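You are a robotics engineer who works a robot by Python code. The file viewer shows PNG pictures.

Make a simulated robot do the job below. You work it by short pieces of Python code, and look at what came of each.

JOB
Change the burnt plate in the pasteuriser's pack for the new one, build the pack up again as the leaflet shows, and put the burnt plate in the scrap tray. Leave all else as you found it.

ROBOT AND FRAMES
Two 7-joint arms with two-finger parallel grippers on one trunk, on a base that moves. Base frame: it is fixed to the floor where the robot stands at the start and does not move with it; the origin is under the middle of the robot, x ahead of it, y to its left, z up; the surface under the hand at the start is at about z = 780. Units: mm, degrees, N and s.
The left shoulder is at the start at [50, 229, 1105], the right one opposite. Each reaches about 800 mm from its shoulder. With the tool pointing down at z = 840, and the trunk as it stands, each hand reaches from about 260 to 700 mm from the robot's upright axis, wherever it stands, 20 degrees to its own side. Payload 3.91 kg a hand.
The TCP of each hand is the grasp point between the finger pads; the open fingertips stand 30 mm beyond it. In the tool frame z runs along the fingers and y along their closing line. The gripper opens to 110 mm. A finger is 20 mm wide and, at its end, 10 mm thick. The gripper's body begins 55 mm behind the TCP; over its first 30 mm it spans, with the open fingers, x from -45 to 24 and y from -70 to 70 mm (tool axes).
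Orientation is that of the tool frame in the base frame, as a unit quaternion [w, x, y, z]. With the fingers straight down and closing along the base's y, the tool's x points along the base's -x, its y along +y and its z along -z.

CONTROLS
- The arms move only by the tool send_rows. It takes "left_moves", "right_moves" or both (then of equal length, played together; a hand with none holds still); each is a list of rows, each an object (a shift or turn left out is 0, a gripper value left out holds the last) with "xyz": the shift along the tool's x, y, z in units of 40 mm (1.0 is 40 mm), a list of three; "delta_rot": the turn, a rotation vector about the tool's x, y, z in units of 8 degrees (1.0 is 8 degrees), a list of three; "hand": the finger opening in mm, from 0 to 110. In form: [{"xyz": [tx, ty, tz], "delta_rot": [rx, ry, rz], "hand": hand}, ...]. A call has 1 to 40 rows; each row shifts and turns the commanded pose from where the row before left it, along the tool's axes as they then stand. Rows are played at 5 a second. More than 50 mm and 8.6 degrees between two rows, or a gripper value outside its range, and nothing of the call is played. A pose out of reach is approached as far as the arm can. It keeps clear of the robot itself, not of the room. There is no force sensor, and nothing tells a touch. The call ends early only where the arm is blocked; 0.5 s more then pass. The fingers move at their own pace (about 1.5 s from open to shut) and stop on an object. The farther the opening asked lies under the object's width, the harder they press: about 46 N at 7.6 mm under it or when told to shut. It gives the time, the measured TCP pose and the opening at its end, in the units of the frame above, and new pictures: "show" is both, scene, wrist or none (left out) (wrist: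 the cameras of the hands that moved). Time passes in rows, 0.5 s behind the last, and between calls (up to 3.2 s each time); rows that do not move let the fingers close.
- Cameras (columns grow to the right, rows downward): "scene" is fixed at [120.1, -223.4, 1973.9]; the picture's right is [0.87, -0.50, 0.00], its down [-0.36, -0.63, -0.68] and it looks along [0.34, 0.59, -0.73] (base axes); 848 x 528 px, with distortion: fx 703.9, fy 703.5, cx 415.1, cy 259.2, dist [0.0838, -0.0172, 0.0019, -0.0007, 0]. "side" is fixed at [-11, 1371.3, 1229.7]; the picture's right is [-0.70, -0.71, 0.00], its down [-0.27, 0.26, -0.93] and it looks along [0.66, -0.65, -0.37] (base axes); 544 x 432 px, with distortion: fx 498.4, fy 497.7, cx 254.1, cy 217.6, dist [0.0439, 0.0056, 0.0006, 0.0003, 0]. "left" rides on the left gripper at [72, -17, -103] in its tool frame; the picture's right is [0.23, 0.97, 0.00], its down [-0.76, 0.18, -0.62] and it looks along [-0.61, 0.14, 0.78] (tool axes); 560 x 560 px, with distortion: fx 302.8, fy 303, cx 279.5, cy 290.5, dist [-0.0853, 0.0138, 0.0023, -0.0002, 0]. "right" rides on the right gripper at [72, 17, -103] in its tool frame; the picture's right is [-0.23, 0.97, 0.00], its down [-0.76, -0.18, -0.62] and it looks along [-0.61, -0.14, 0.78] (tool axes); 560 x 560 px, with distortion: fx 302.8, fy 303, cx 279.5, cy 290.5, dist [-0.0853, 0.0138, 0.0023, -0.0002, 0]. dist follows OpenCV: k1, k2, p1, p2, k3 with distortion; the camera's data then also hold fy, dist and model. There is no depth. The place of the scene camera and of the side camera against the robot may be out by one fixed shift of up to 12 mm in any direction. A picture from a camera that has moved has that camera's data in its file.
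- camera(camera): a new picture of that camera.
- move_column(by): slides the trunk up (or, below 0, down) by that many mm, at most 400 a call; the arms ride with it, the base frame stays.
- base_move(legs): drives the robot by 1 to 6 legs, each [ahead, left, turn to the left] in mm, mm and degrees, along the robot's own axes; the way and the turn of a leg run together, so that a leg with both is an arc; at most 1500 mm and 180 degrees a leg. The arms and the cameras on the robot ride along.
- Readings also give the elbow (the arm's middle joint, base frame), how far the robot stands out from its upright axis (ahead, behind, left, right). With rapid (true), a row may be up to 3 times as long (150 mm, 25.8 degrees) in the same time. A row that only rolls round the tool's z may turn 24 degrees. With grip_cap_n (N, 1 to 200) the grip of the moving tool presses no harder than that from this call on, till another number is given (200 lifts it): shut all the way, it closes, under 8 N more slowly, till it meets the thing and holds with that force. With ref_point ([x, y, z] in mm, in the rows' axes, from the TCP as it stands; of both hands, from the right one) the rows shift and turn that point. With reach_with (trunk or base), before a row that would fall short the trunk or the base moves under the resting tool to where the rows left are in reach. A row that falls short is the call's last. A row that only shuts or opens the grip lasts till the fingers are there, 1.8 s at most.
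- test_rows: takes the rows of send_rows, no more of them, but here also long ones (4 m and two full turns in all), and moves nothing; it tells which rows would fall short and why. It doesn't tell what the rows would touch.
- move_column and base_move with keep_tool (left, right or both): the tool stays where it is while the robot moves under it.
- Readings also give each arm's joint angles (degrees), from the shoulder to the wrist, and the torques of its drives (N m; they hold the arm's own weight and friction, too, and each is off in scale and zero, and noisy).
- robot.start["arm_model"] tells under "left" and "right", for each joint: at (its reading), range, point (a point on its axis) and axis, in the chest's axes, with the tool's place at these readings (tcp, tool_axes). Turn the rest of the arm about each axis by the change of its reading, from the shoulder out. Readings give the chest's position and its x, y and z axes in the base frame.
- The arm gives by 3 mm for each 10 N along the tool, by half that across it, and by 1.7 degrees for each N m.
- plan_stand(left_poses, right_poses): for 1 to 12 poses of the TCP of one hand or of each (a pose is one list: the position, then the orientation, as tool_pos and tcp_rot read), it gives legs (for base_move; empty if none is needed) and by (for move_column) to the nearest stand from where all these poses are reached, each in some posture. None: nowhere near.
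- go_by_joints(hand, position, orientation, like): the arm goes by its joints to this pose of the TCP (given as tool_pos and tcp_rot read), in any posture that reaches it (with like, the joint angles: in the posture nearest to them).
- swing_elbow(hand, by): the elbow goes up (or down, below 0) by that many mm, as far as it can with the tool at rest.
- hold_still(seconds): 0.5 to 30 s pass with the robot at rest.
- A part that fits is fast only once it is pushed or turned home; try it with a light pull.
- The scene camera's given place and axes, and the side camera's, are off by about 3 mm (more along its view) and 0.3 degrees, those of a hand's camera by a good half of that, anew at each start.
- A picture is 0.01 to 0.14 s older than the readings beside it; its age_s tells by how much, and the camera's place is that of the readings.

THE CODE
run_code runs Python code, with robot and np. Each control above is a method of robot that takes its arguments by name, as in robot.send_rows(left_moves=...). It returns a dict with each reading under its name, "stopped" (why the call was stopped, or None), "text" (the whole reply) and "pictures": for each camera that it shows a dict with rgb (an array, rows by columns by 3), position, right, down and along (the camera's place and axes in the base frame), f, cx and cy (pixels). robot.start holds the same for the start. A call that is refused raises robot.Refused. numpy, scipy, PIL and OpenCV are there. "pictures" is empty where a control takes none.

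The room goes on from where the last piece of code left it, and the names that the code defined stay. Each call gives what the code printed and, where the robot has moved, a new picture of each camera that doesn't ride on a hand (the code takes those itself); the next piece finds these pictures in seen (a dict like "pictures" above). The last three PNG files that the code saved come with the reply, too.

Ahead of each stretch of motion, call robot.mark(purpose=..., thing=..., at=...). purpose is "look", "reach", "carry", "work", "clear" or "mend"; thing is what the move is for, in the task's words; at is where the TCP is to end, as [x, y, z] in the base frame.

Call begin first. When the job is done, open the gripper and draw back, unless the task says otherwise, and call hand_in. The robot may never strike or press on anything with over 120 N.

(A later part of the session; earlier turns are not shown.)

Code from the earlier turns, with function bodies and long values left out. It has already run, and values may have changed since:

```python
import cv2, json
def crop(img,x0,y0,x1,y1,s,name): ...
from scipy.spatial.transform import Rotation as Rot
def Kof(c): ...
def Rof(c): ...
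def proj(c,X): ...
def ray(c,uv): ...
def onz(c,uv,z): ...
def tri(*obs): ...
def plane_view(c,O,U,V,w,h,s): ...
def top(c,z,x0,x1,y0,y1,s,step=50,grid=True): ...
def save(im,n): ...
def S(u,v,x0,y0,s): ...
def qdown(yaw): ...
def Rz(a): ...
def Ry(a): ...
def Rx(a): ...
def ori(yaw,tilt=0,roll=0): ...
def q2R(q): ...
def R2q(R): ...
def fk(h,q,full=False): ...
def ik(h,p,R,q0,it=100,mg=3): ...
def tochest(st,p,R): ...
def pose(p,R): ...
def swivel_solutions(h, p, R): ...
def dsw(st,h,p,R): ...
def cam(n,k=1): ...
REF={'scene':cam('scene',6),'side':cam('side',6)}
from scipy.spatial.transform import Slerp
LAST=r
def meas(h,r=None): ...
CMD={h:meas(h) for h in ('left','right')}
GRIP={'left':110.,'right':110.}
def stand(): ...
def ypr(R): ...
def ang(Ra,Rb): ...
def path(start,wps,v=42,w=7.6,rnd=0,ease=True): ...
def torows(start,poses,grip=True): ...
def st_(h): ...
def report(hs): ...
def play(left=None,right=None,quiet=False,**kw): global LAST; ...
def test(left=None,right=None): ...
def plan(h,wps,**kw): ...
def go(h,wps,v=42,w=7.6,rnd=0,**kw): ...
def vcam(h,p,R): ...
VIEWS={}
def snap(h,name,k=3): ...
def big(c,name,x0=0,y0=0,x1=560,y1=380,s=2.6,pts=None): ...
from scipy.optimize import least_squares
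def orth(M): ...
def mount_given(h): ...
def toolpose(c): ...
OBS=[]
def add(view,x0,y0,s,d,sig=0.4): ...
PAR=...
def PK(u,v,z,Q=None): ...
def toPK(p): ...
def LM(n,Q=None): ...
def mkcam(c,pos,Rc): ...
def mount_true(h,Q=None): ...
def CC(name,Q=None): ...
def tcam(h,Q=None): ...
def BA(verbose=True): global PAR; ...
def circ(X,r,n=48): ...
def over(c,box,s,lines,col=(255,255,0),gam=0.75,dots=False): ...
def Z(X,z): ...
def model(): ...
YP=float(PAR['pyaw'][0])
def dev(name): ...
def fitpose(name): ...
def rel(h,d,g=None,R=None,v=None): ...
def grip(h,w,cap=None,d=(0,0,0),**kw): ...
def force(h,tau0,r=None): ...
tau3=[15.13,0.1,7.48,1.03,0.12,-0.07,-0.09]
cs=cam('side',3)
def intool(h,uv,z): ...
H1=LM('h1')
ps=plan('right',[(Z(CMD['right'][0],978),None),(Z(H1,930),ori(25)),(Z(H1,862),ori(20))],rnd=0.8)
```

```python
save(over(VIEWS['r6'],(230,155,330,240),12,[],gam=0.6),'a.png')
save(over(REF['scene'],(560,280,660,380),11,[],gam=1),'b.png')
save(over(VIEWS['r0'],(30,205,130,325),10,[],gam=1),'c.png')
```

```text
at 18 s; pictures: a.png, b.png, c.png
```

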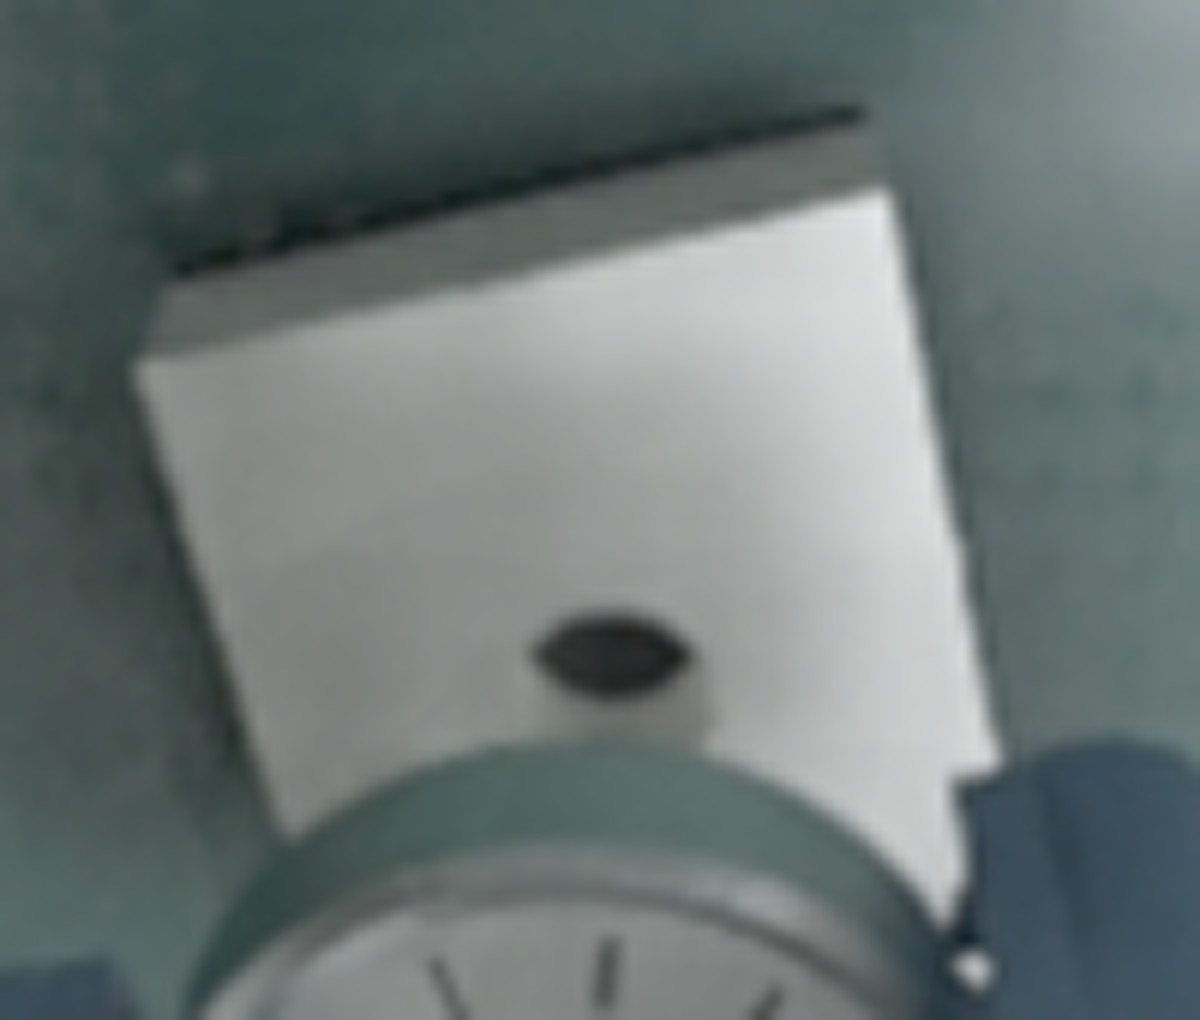

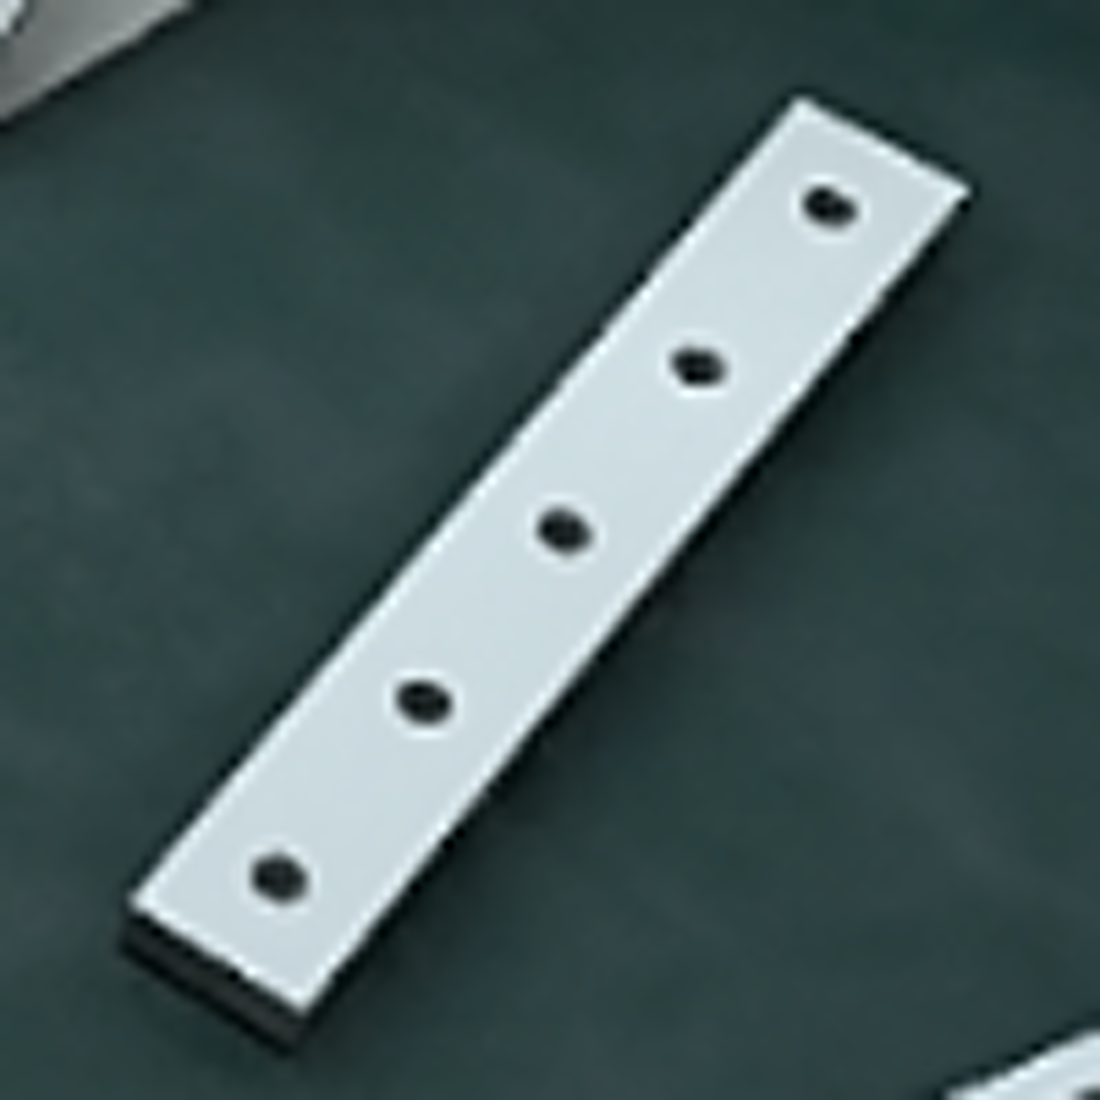

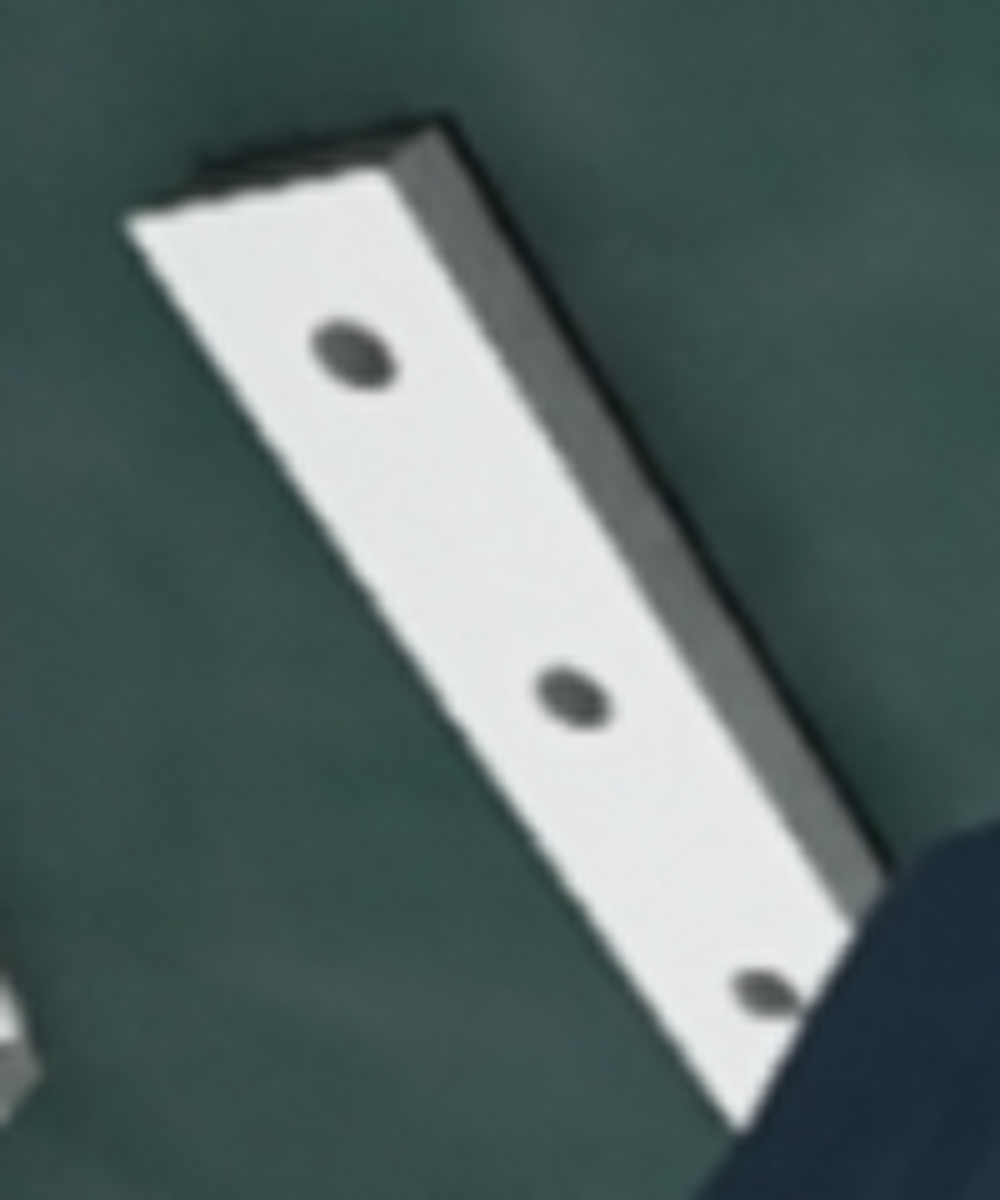

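```python
_LM0=LM
PAR['he']=[18.]; PAR['hw']=[18.]; PAR['tz']=[780.]
def HB(a,b,z,Q=None):
    Q=Q or PAR; t=np.radians(Q['hyaw'][0]); return np.array([Q['hx'][0]+a*np.cos(t)-b*np.sin(t),Q['hy'][0]+a*np.sin(t)+b*np.cos(t),z])
def LM(n,Q=None):
    Q=Q or PAR; g=lambda k:Q[k][0]
    if n[:3]=='bar':
        return HB(-g('he') if n[3]=='N' else 4*g('hp')+g('he'),g('hw')*(1 if n[4]=='L' else -1),g('tz') if n[-1]=='b' else g('hz'),Q)
    return _LM0(n,Q)
add('r6',230,155,12,dict(barNR=(131,364),barNL=(891,187),barNRb=(168,283),barNLb=(867,119)),0.35)
add('r6',230,155,12,dict(h1=(620,694)),0.6)
add('r6',130,60,4,dict(h3=(723,1087)),0.6)
add('r0',30,205,10,dict(barNR=(122,219),barNL=(383,165),barNLb=(440,120)))
add('scene',560,280,11,dict(barNL=(127,903),barNR=(305,1017),barFL=(800,92),barFR=(973,190)),0.35)
MG={h:mount_given(h) for h in('left','right')}; print(MG['right'][0],MG['right'][2])
VS=(0.8,0.08)
BA()
p,R=fitpose('r6'); print(p,ypr(R),'hole in tool',R.T@(LM('h1')-p))
```

```text
[  72.93   16.84 -103.11] [0.7  0.94 1.1 ]
px [588.56] +- [0.49]
py [458.47] +- [0.58]
pyaw [6.94] +- [0.11]
su [80.3] +- [0.33]
sz [897.36] +- [1.22]
nu [41.98] +- [0.18]
nv [13.96] +- [0.09]
nz [917.84] +- [1.1]
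dz [910.68] +- [1.15]
cu [95.02] +- [0.37]
cv [25.79] +- [0.14]
cz [874.05] +- [1.22]
hx [824.05] +- [0.93]
hy [316.43] +- [0.67]
hyaw [20.08] +- [0.15]
hp [52.09] +- [0.26]
hz [793.9] +- [1.42]
fin [ 9.52  0.73 29.94] +- [0.12 0.24 0.62]
right [-0.1   0.72  0.81 -0.04 -0.18  0.1 ] +- [0.45 0.32 0.82 0.09 0.09 0.1 ]
left [ 0.84  0.52 -0.33 -0.05 -0.02  0.13] +- [0.59 0.59 0.82 0.18 0.19 0.16]
scene [-0.33 -0.27  0.16  0.15 -0.13  0.03] +- [3.42 3.69 4.05 0.14 0.13 0.13]
side [-2.1  -1.63  3.81 -0.02 -0.16  0.03] +- [3.58 4.91 3.38 0.18 0.17 0.15]
LsNL [677.95 686.49 781.76] +- [0.83 1.27 1.78]
LsFL [727.04 692.08 782.72] +- [1.03 1.3  1.95]
LsNR [703.8  467.41 782.61] +- [0.73 0.64 1.65]
LsFR [752.48 473.11 783.96] +- [0.88 0.67 1.67]
Vr0 [ 0.72  0.59  0.09  0.01 -0.02 -0.02] +- 
Vr1 [ 0.16 -0.23  0.55 -0.01 -0.02 -0.  ] +- 
Vr2 [ 0.   -1.06 -0.3  -0.01  0.01  0.03] +- 
he [22.07] +- [0.32]
hw [18.3] +- [0.15]
tz [781.47] +- [1.53]
Vr6 [-0.91  0.62 -0.38  0.    0.03 -0.02] +- 
cost 30.054170470971922 237
[('scene', 'cNR', [-0.5, -0.8]), ('side', 'cFL', [-0.1, -0.9]), ('right', 'fin', [0.5, 0.7]), ('right', 'fin', [-0.8, -0.1]), ('left', 'fin', [-0.3, 0.8]), ('left', 'fin', [0.6, -0.9])]
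[823.19 315.15 863.74] [19.91 -0.19 -0.1 ] hole in tool [-1.47  1.03 69.83]
at 18 s; pictures: none, as the robot has not moved
```

```python
dt=intool('right',S(315,630,200,100,4),16.7); ht=R.T@(LM('h1')-p); d=R@(ht-dt); print(dt,d)
tau0=LAST['right_joint torques']
go('right',[rel('right',(d[0],d[1],-12)),rel('right',(d[0],d[1],-27.5),v=5)],v=10)
print('F',force('right',tau0))
c=snap('right','r7'); dev('r7')
save(over(CC('r7'),(180,130,400,350),5,[np.array([LM(n) for n in('barNL','barNR','barFR','barFL','barNL')])],dots=True,gam=.8),'a.png')
```

```text
[ 0.45  0.19 16.7 ] [  1.4    1.3  -53.14]
right t 19.3 pos [824.4 317.8 835.5] ypr [19.92 -0.13 -0.09] err [ 0.55 -1.54  1.  ] [-0.13, 0.09, -0.08] grip 32.8 
   q [77.8, 45.5, -86.0, 86.5, 81.7, -84.9, 45.1] tau [14.24, 0.42, 6.52, 0.79, 0.01, 0.1, -0.02] elb [681.0, 54.7, 1056.6]
F [ 2.28  2.26 -6.54]
r7 campose [823.53 317.65 837.09] -cmd [-0.32 -1.69  2.59] [-0.2  -0.02 -0.  ] | read-campose [ 0.87  0.15 -1.59] [ 0.07  0.12 -0.07]
at 19 s; pictures: scene, side, a.png
```

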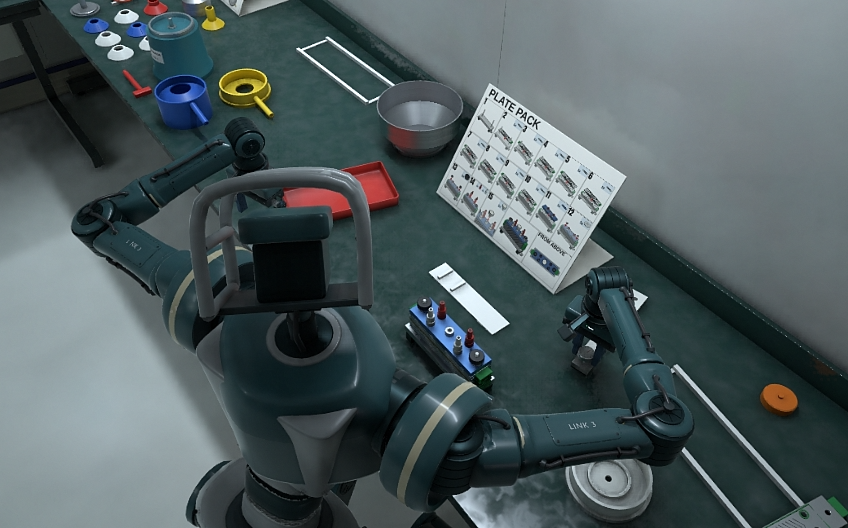

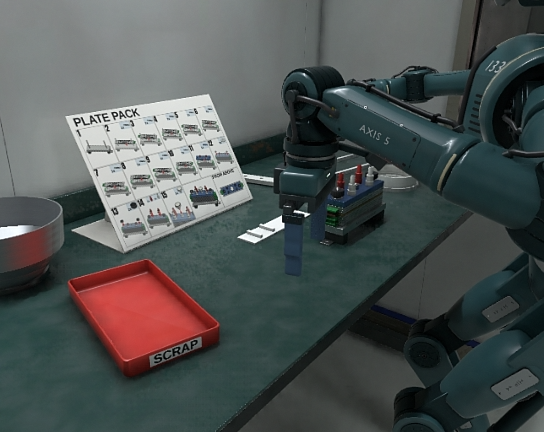

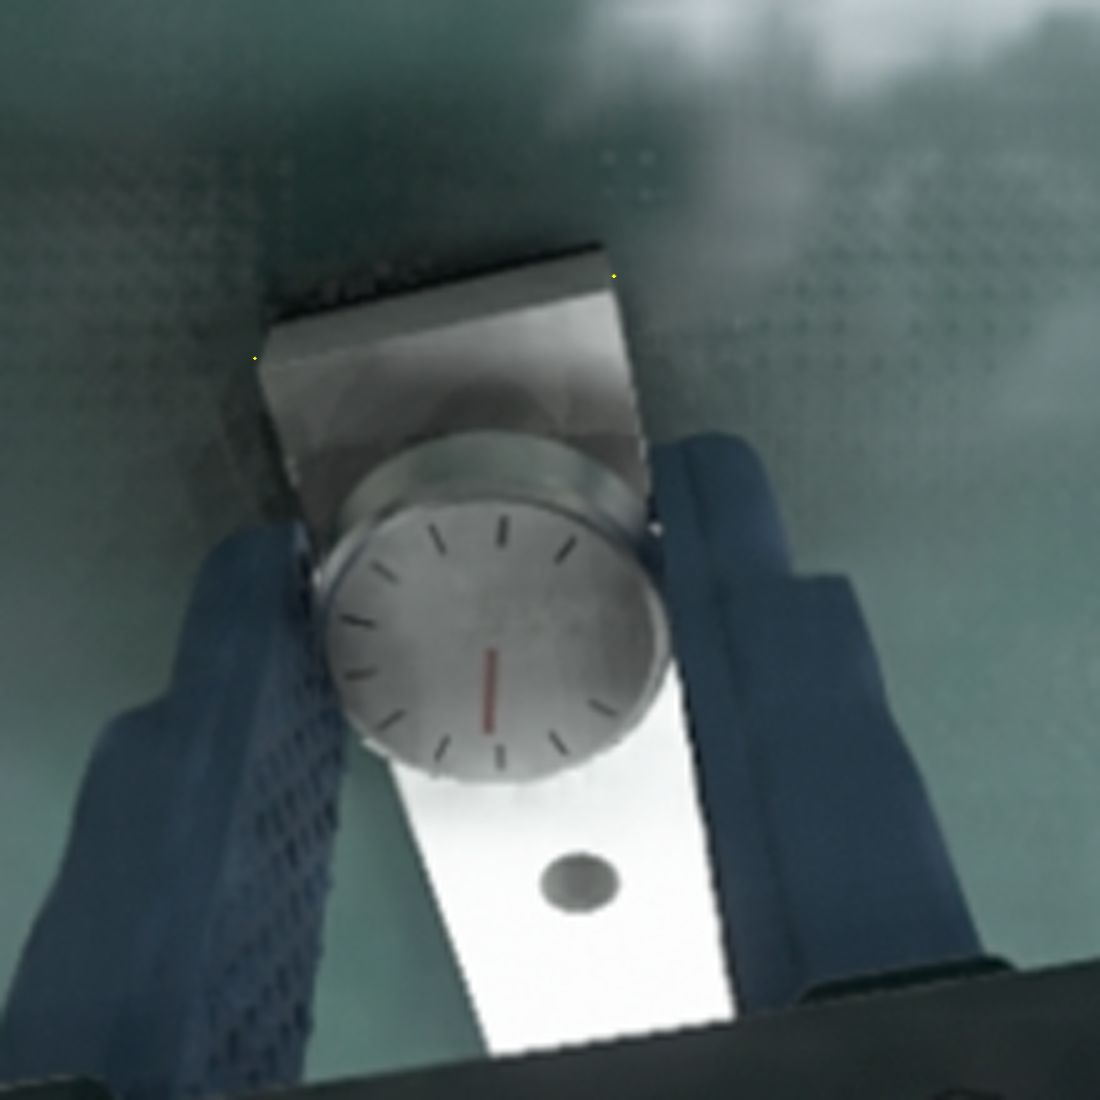

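```python
from scipy.ndimage import map_coordinates, gaussian_filter
add('r7',180,130,5,dict(barNR=(258,368),barNL=(613,289),barNRb=(272,328),barNLb=(604,249),h2=(580,883)),0.35)
def samp(img,uv): return np.stack([map_coordinates(img[...,k],[uv[:,1],uv[:,0]],order=1,mode='nearest') for k in range(3)],1)
def findcircle(c,X0,rs,search=4.,dr=0.5,arc=(0,360),step=0.5):
    img=np.sqrt(c['rgb'].astype(np.float32)); a=np.radians(np.linspace(arc[0],arc[1],48,endpoint=False)); e=np.stack([np.cos(a),np.sin(a),0*a],1)
    def score(Cs):
        tot=0
        for r_,sg in rs:
            A=samp(img,proj(c,(Cs[:,None]+(r_+dr)*e).reshape(-1,3))); B=samp(img,proj(c,(Cs[:,None]+(r_-dr)*e).reshape(-1,3)))
            g=np.linalg.norm(A-B,axis=1) if sg==0 else np.clip(sg*(A-B).sum(1)/1.7,0,None)
            tot=tot+np.sqrt(g).reshape(len(Cs),-1).mean(1)
        return tot
    X=np.array(X0,float)
    for sr,st in((search,step),(0.6,0.1)):
        g=np.arange(-sr,sr+1e-6,st); Cs=X+np.array([[i,j,0] for i in g for j in g]); s=score(Cs); X=Cs[np.argmax(s)]
    return X,float(s.max())
def locate(name,obs,sig=0.4,pri=(0.8,0.08)):
    """obs: list of (X,uv) -> tool pose"""
    c=VIEWS[name]; p0,R0=toolpose(c); p0=(p0+c['tcp'][0])/2; t,M=mount_true(c['hand'])
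    def mk(e):
        R=Rot.from_rotvec(np.radians(e[3:])).as_matrix()@R0; return p0+e[:3],R
    def res(e):
        p,R=mk(e); cc=mkcam(c,p+R@t,M@R.T)
        return np.r_[((proj(cc,[o[0] for o in obs])-[o[1] for o in obs])/sig).ravel(),e[:3]/pri[0],e[3:]/pri[1]]
    s=least_squares(res,np.zeros(6),loss='soft_l1',f_scale=2); p,R=mk(s.x)
    c['fit']=(p,R); c['cc']=mkcam(c,p+R@t,M@R.T)
    print(name,'tool',p,ypr(R),'shift',s.x[:3],'-cmd',p-c['cmd'][0],'res px',(s.fun[:2*len(obs)]*sig).round(1).tolist()); return p,R
def auto(name,marks,keep=True,search=3.5):
    c=CC(name); obs=[]
    for n,rs in marks.items():
        X,s=findcircle(c,LM(n),rs,search); uv=proj(c,X)[0]; obs.append((LM(n),uv)); print(' ',n,X-LM(n),round(s,2))
        if keep: OBS.append((name,n,uv,0.4))
    return obs
TIP=[(3.0,1)]
TILT={5:30,4:15,3:0,2:0}; HOFF={30:(-11.3,33.3),15:(-5.6,33.9),0:(0,33.0)}
def nipple_pose(X,zsh,yaw,tilt,up=0):
    h,dz=HOFF[tilt]; return np.array([X[0]+h*np.cos(np.radians(yaw)),X[1]+h*np.sin(np.radians(yaw)),zsh+dz+up]),ori(yaw,tilt)
ZC=884.1
YN=YP+15
pg,Rg=nipple_pose(LM('whR'),ZC,YN,30,up=45)
ps=plan('right',[rel('right',(0,0,50),46),(Z(CMD['right'][0],950)+[-60,20,0],None,40),(pg+[20,0,22],Rg,23),(pg,Rg,23)],rnd=0.8)
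test(right=ps)
print(robot.test_rows(right_moves=torows(st_('right'),ps+path(ps[-1],[(pg-[0,0,45],Rg),(pg+[0,0,10],Rg),nipple_pose(LM('h5'),794,20,30,up=90),nipple_pose(LM('h5'),794,20,30)],v=50,w=8,ease=False)))['text'])
```

```text
right 10 every row is in reach
every row is in reach
at 19 s; pictures: scene, side
```

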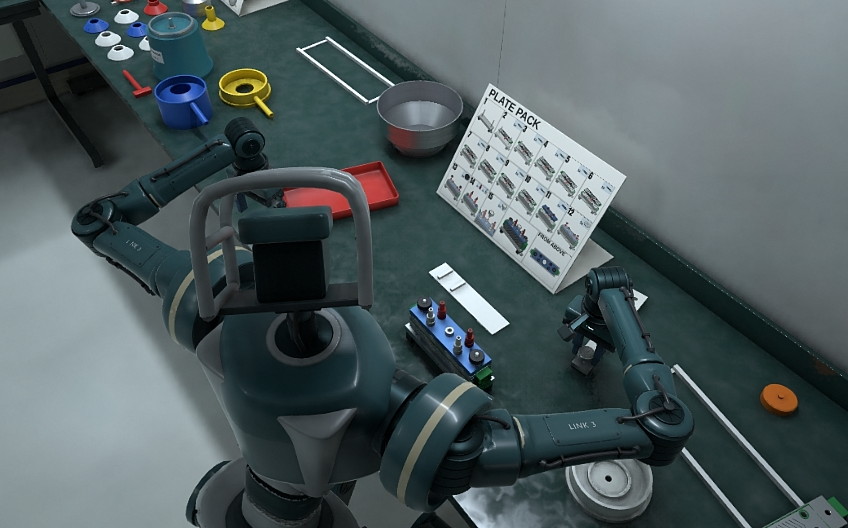

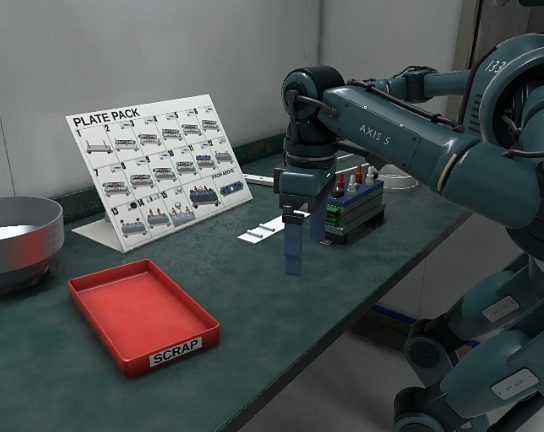

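```python
PLACED={'dial':dict(cmd=CMD['right'],view='r7')}
robot.mark(purpose='clear',thing='the dial thermometer',at=list(CMD['right'][0]))
grip('right',46,quiet=True)
robot.mark(purpose='reach',thing='the near right hose nipple',at=list(pg-[0,0,45]))
go('right',[rel('right',(0,0,50),46),(Z(CMD['right'][0],950)+[-60,20,0],None,40),(pg+[20,0,22],Rg,23),(pg,Rg,23)],rnd=0.8)
c=snap('right','r8'); dev('r8')
obs=auto('r8',{'whR':TIP,'redR':TIP,'whL':TIP,'redL':TIP})
p,R=locate('r8',obs)
save(over(c['cc'],(150,60,560,350),3.6,model(),dots=True),'a.png')
```

```text
right t 22.4 pos [568.4 410.6 964.3] ypr [21.58 29.98  0.07] err [-0.89 -0.29  1.9 ] [0.05, 0.04, -0.32] grip 22.5 
   q [99.4, 24.9, -91.5, 141.1, 70.6, -98.9, 117.1] tau [12.05, -0.22, 5.61, -0.41, -0.11, -0.26, -0.12] elb [698.1, 167.3, 1150.7]
r8 campose [568.45 410.39 963.45] -cmd [-0.84 -0.5   1.05] [ 0.07 -0.02 -0.26] | read-campose [-0.05  0.21  0.85] [-0.03  0.07 -0.06]
  whR [0.2 0.1 0. ] 2.58
  redR [0.3 0.  0. ] 1.49
  whL [0.1 0.3 0. ] 2.43
  redL [0.1 0.1 0. ] 1.46
r8 tool [568.51 410.39 963.28] [21.64 30.05  0.07] shift [ 0.09 -0.11 -0.6 ] -cmd [-0.78 -0.51  0.88] res px [-0.1, -0.1, 0.1, -0.1, -0.2, 0.0, 0.1, 0.1]
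at 22 s; pictures: scene, side, a.png
```

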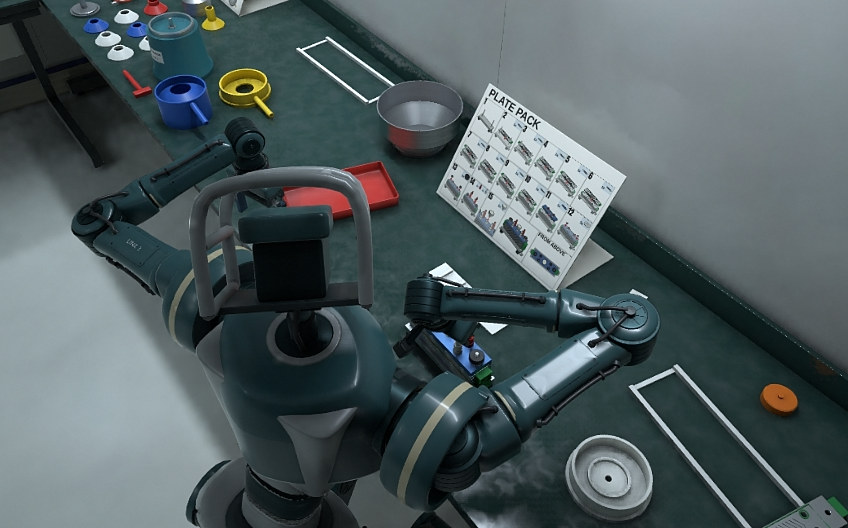

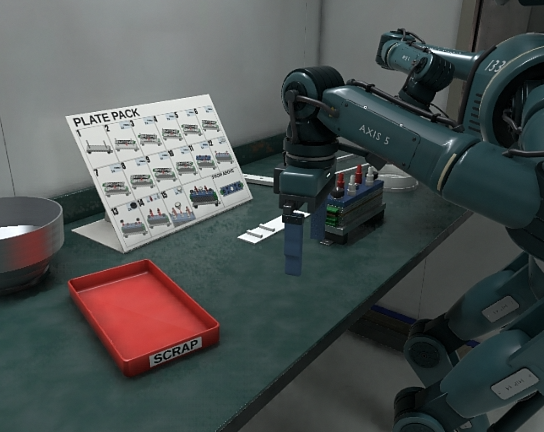

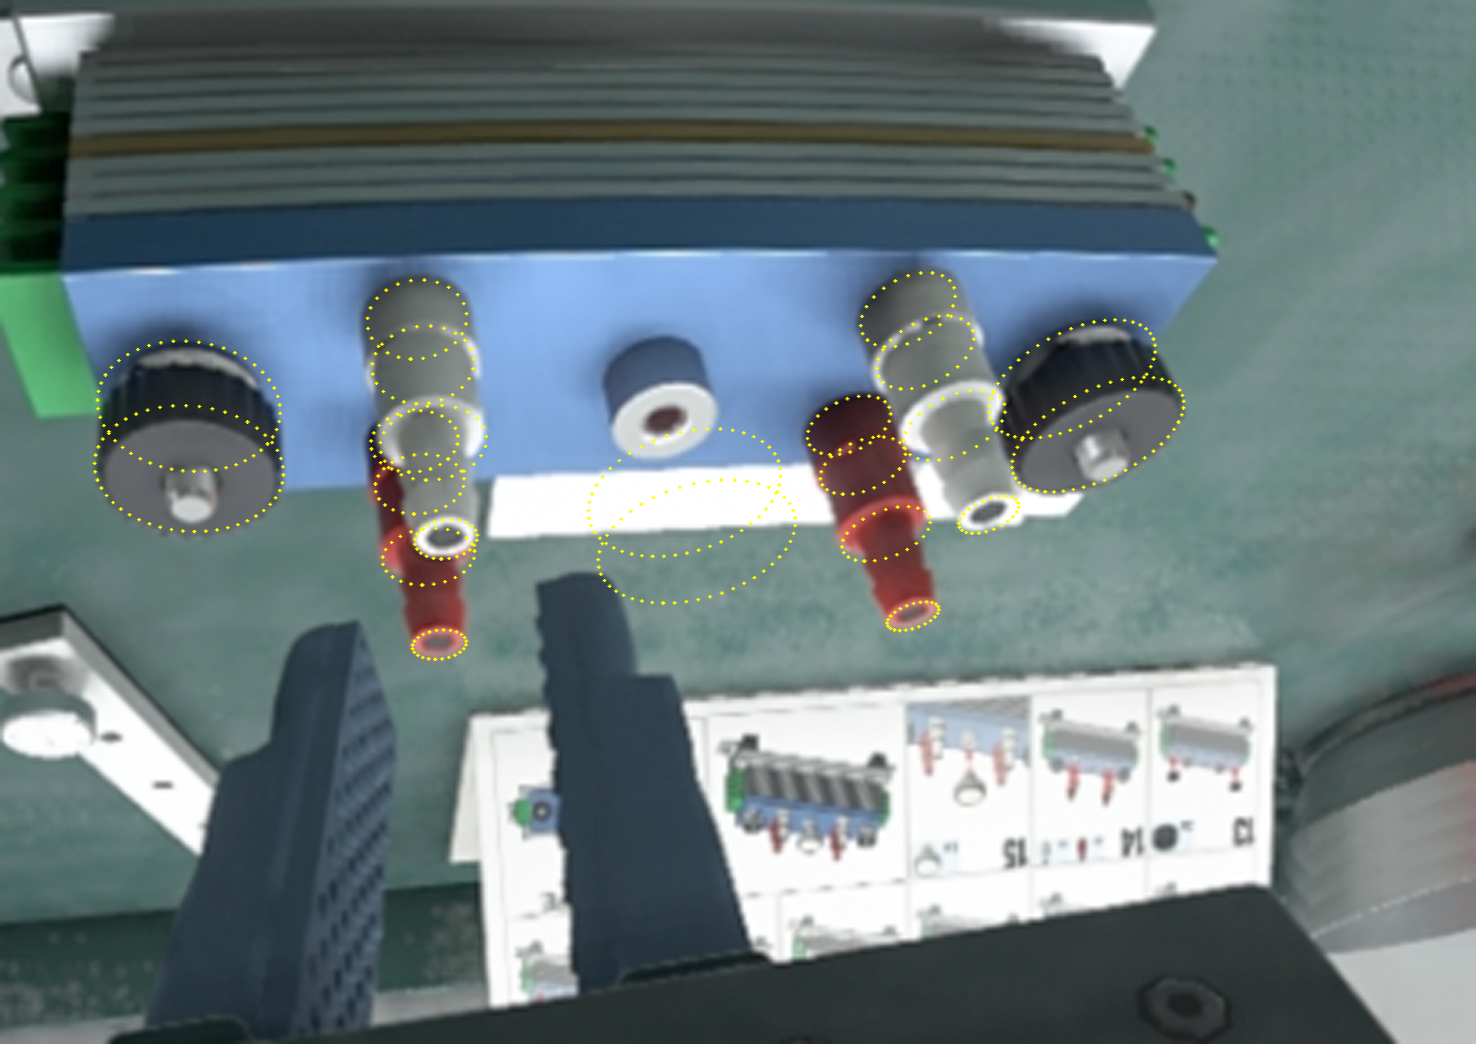

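```python
PAR['colz']=[884.1]
_LM1=LM
def LM(n,Q=None):
    Q=Q or PAR; g=lambda k:Q[k][0]
    if n=='col0': return PK(0,0,g('colz'),Q)
    if n[:3]=='col':
        X=_LM1(n[3:],Q); return Z(X,g('colz'))
    return _LM1(n,Q)
add('r8',150,60,3.6,dict(cNR=(62,274),cNL=(1219,254),studR=(190,506),studL=(1106,465),col0=(664,420)))
add('r5',200,100,4,dict(col0=(321,453),studL=(423,900),cFL=(304,889)),0.6)
auto('r5',{'whR':TIP,'redR':TIP,'redL':TIP})
MG={h:mount_given(h) for h in('left','right')}
BA()
c=CC('r8'); s=7
im=plane_view(c,PK(110,-PAR['cv'][0],900),PK(-1,0,0)-PK(0,0,0),[0,0,-1],220,100,s).copy()
im=(255*(im/255.)**0.7).astype(np.uint8)
for z in range(810,900,5):
    y=int((900-z)*s); cv2.line(im,(500,y),(520,y),(255,255,0),1); cv2.putText(im,str(z),(525,y+4),0,0.45,(255,255,0),1)
save(im,'a.png')
prof=im[:,800:1100].mean(1)
from scipy.signal import find_peaks
pk,_=find_peaks(-prof.sum(1),prominence=8); print(900-pk/s)
```

```text
whR [-1.2  1.   0. ] 2.94
  redR [-1.2  1.1  0. ] 2.0
  redL [-1.2  0.7  0. ] 1.81
px [588.4] +- [0.42]
py [458.61] +- [0.46]
pyaw [6.96] +- [0.1]
su [80.28] +- [0.28]
sz [897.7] +- [0.84]
nu [41.98] +- [0.15]
nv [13.99] +- [0.07]
nz [918.09] +- [0.8]
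dz [910.93] +- [0.86]
cu [95.06] +- [0.31]
cv [25.85] +- [0.12]
cz [874.09] +- [0.86]
hx [824.26] +- [0.8]
hy [316.59] +- [0.51]
hyaw [20.07] +- [0.13]
hp [52.15] +- [0.24]
hz [794.07] +- [1.09]
fin [ 9.56  0.87 30.06] +- [0.12 0.22 0.61]
right [ 0.16  0.81  0.58 -0.04 -0.14  0.09] +- [0.4  0.29 0.72 0.08 0.08 0.09]
left [ 1.02  0.48 -0.54 -0.05 -0.02  0.13] +- [0.58 0.59 0.78 0.18 0.19 0.16]
scene [-1.57 -0.49  0.89  0.15 -0.09  0.03] +- [3.15 3.52 3.72 0.14 0.13 0.12]
side [-3.1  -1.26  4.23 -0.03 -0.14  0.01] +- [3.46 4.74 3.31 0.18 0.17 0.15]
LsNL [677.89 686.78 781.98] +- [0.78 1.13 1.52]
LsFL [727.03 692.4  782.92] +- [0.98 1.17 1.75]
LsNR [703.77 467.61 782.77] +- [0.67 0.54 1.35]
LsFR [752.49 473.32 784.12] +- [0.81 0.57 1.38]
Vr0 [ 0.68  0.76  0.14  0.02 -0.02  0.01] +- 
Vr1 [ 0.03  0.06  0.54 -0.03 -0.03  0.01] +- 
Vr2 [-0.11 -0.75 -0.31 -0.02  0.01  0.04] +- 
he [22.19] +- [0.32]
hw [18.19] +- [0.12]
tz [782.] +- [1.19]
Vr6 [-0.61  0.72 -0.55  0.01  0.02 -0.01] +- 
colz [884.73] +- [0.9]
Vr7 [-0.94 -0.1  -0.28 -0.    0.02 -0.  ] +- 
Vr5 [ 1.06 -0.8   0.47  0.03 -0.01 -0.01] +- 
Vr8 [ 0.02  0.11 -0.07  0.03  0.   -0.03] +- 
cost 41.63483269090415 295
[('r5', 'col0', [-0.4, 1.2]), ('scene', 'cNR', [-0.5, -0.8]), ('side', 'cFL', [-0.1, -0.8]), ('right', 'fin', [0.6, 0.7]), ('right', 'fin', [-0.9, -0.0]), ('left', 'fin', [-0.3, 0.9]), ('left', 'fin', [0.6, -0.9])]
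[880.14 872.71 862.   856.57 851.71 846.43 842.14 836.86 831.86 826.86 818.29]
at 22 s; pictures: a.png
```

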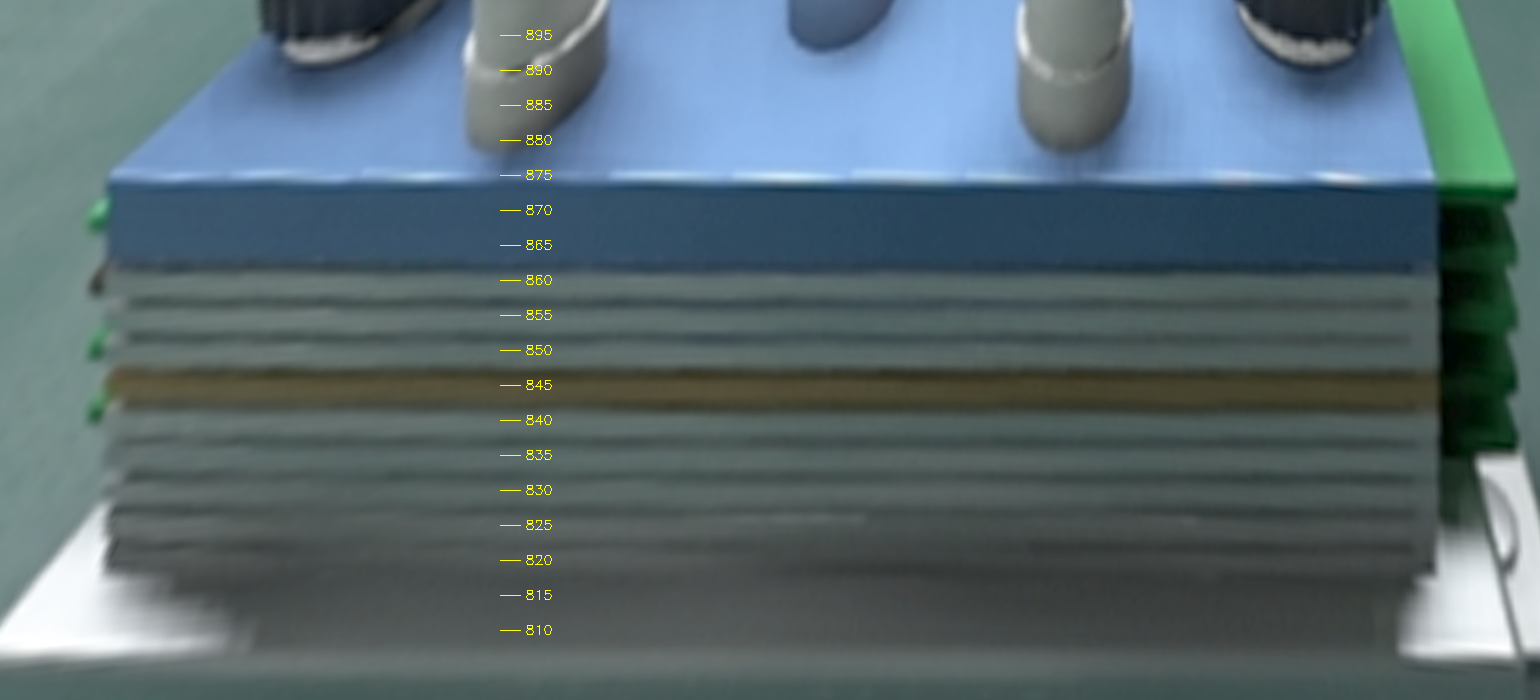

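```python
ZC=884.5
def sync(h,name,k=1.0,rot=0.5):
    """set my belief of the commanded pose to the pose found in a picture"""
    p,R=VIEWS[name]['fit']; CMD[h]=(CMD[h][0]+k*(p-CMD[h][0]),Slerp([0,1],Rot.from_matrix([CMD[h][1],R]))(rot).as_matrix())
locate('r8',[(LM(o[1]),o[2]) for o in OBS if o[0]=='r8']); sync('right','r8')
pg,Rg=nipple_pose(LM('whR'),ZC,YN,30)
go('right',[(pg+[0,0,32],Rg),(pg,Rg)],v=14,quiet=True)
grip('right',0,200)
c=snap('right','r9'); 
obs=auto('r9',{'redR':TIP,'whL':TIP,'redL':TIP,'col0':[(3.2,1),(8,-1)]})
p,R=locate('r9',obs); print('target',pg)
save(over(c['cc'],(150,120,560,370),3.6,model(),dots=True),'a.png')
```

```text
r8 tool [568.57 410.56 963.39] [21.58 30.04  0.11] shift [ 0.08  0.03 -0.48] -cmd [-0.72 -0.33  0.99] res px [-0.0, 0.1, 0.2, 0.0, -0.2, -0.0, 0.0, 0.0, -0.2, -0.0, -0.3, 0.4, 0.2, -0.4, 0.6, -0.0, -0.1, -0.2]
right t 24.3 pos [570.6 411.6 916.1] ypr [21.75 29.79  0.3 ] err [ 1.49  0.58 -1.7 ] [0.17, 0.29, -0.04] grip 14.5 
   q [93.6, 24.5, -99.9, 140.8, 59.2, -96.5, 118.9] tau [12.48, 1.86, 4.82, 0.55, 0.07, -0.87, -0.08] elb [700.4, 171.0, 1123.9]
  redR [-1.8  0.1  0. ] 1.5
  whL [-1.3 -1.4  0. ] 2.14
  redL [-1.5 -1.7  0. ] 1.43
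  col0 [-0.8 -0.1  0. ] 3.33
r9 tool [569.92 411.09 917.53] [21.68 29.94  0.22] shift [-0.64 -0.52  1.13] -cmd [ 0.81  0.07 -0.27] res px [-0.2, -0.0, -0.0, 0.1, 0.6, -0.1, -0.3, 0.1]
target [569.11 411.02 917.8 ]
at 24 s; pictures: scene, side, a.png
```

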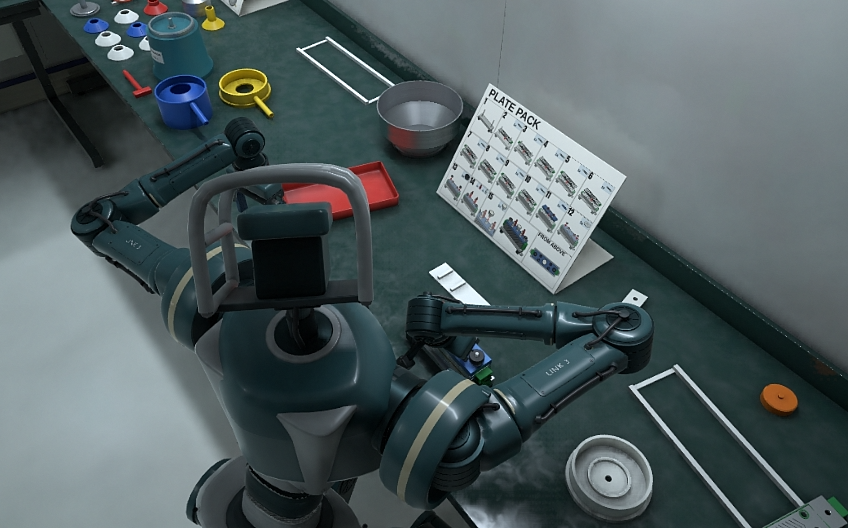

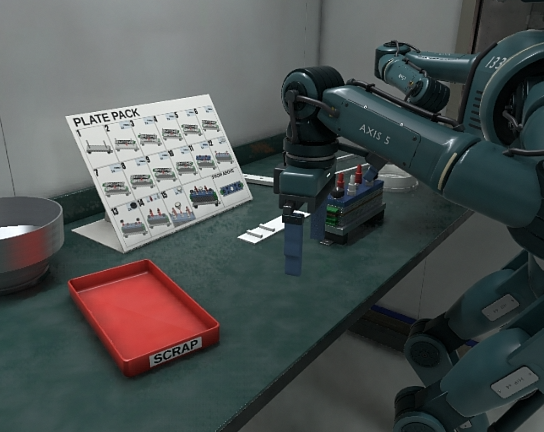

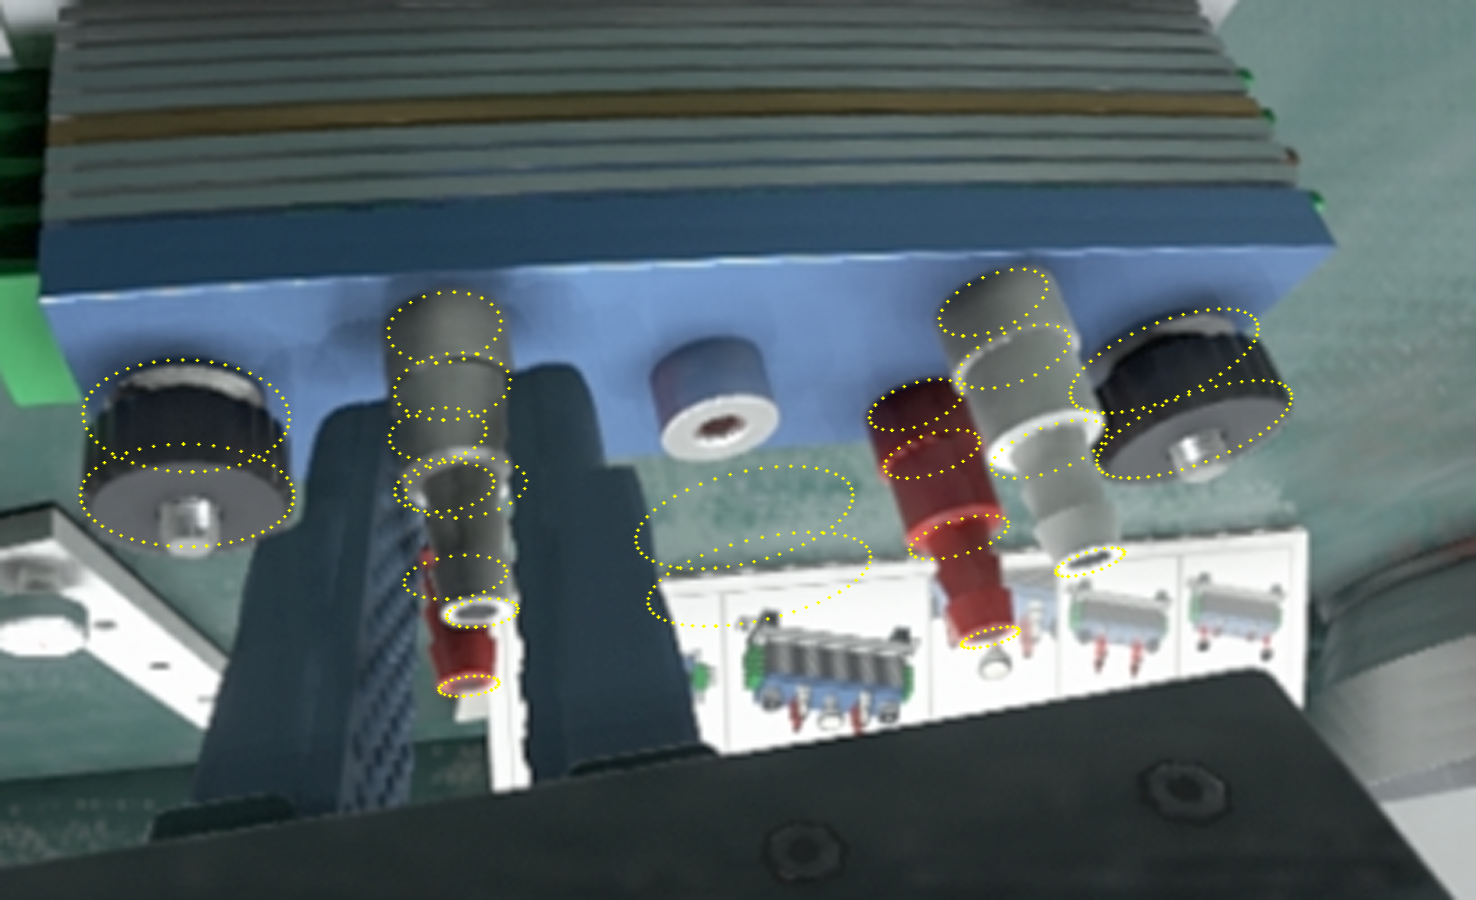

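```python
add('r9',150,120,3.6,dict(cNR=(40,300),cNL=(1336,245)))
HELD={}
def hold(name,view,X):
    p,R=VIEWS[view]['fit']; HELD[name]=dict(t=R.T@(np.array(X)-p),R=R); print('in tool',HELD[name]['t'])
def place_pose(name,X,dyaw):
    R=Rz(dyaw)@HELD[name]['R']; return np.array(X)-R@HELD[name]['t'],R
hold('whR','r9',Z(LM('whR'),ZC)); HELD['whR']['R']=ori(YN,30)
tau0=LAST['right_joint torques']; z0=VIEWS['r9']['fit'][0][2]
robot.mark(purpose='work',thing='the near right hose nipple',at=list(CMD['right'][0]+[0,0,15]))
go('right',[rel('right',(0,0,9))],v=4); F=force('right',tau0); print(F)
if LAST['right_tool_pos'][2]-z0>3 and F[2]<20:
    ph,Rh=place_pose('whR',LM('h5'),20-YN)
    robot.mark(purpose='carry',thing='the near right hose nipple',at=list(ph))
    go('right',[rel('right',(0,0,14),v=8),rel('right',(0,0,62),v=30),(ph+[-60,-15,100],Rh),(ph+[0,0,24],Rh)],rnd=0.7)
    c=snap('right','r10'); dev('r10')
    save(over(CC('r10'),(150,20,460,330),4,[circ(LM('h%d'%i),4.7,16) for i in range(1,6)]+[np.array([LM(n) for n in('barNL','barNR','barFR','barFL')])],dots=True,gam=1),'a.png')
```

```text
in tool [ 7.37  0.15 33.88]
right t 25.6 pos [571.6 411.7 926.2] ypr [21.62 29.8   0.33] err [ 2.49  0.68 -0.6 ] [0.19, 0.3, -0.15] grip 14.5 
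   q [94.4, 24.5, -98.4, 140.9, 61.1, -97.1, 118.6] tau [13.61, 0.21, 5.96, 0.57, -0.09, -0.66, -0.06] elb [698.1, 169.3, 1129.7]
[-2.45  3.    3.38]
right t 29.2 pos [1009.5  383.4  849.7] ypr [20.28 29.9  -0.05] err [-0.81 -1.03 -1.39] [-0.08, 0.08, 0.26] grip 14.5 
   q [79.5, 26.0, -89.9, 45.7, 71.8, -53.3, 29.5] tau [22.76, 1.05, 4.93, 1.42, -0.03, 0.5, 0.0] elb [696.4, 158.7, 1067.2]
r10 campose [1009.98  383.58  850.32] -cmd [-0.33 -0.85 -0.77] [-0.09 -0.14  0.35] | read-campose [-0.48 -0.18 -0.62] [ 0.02  0.21 -0.09]
at 29 s; pictures: scene, side, a.png
```

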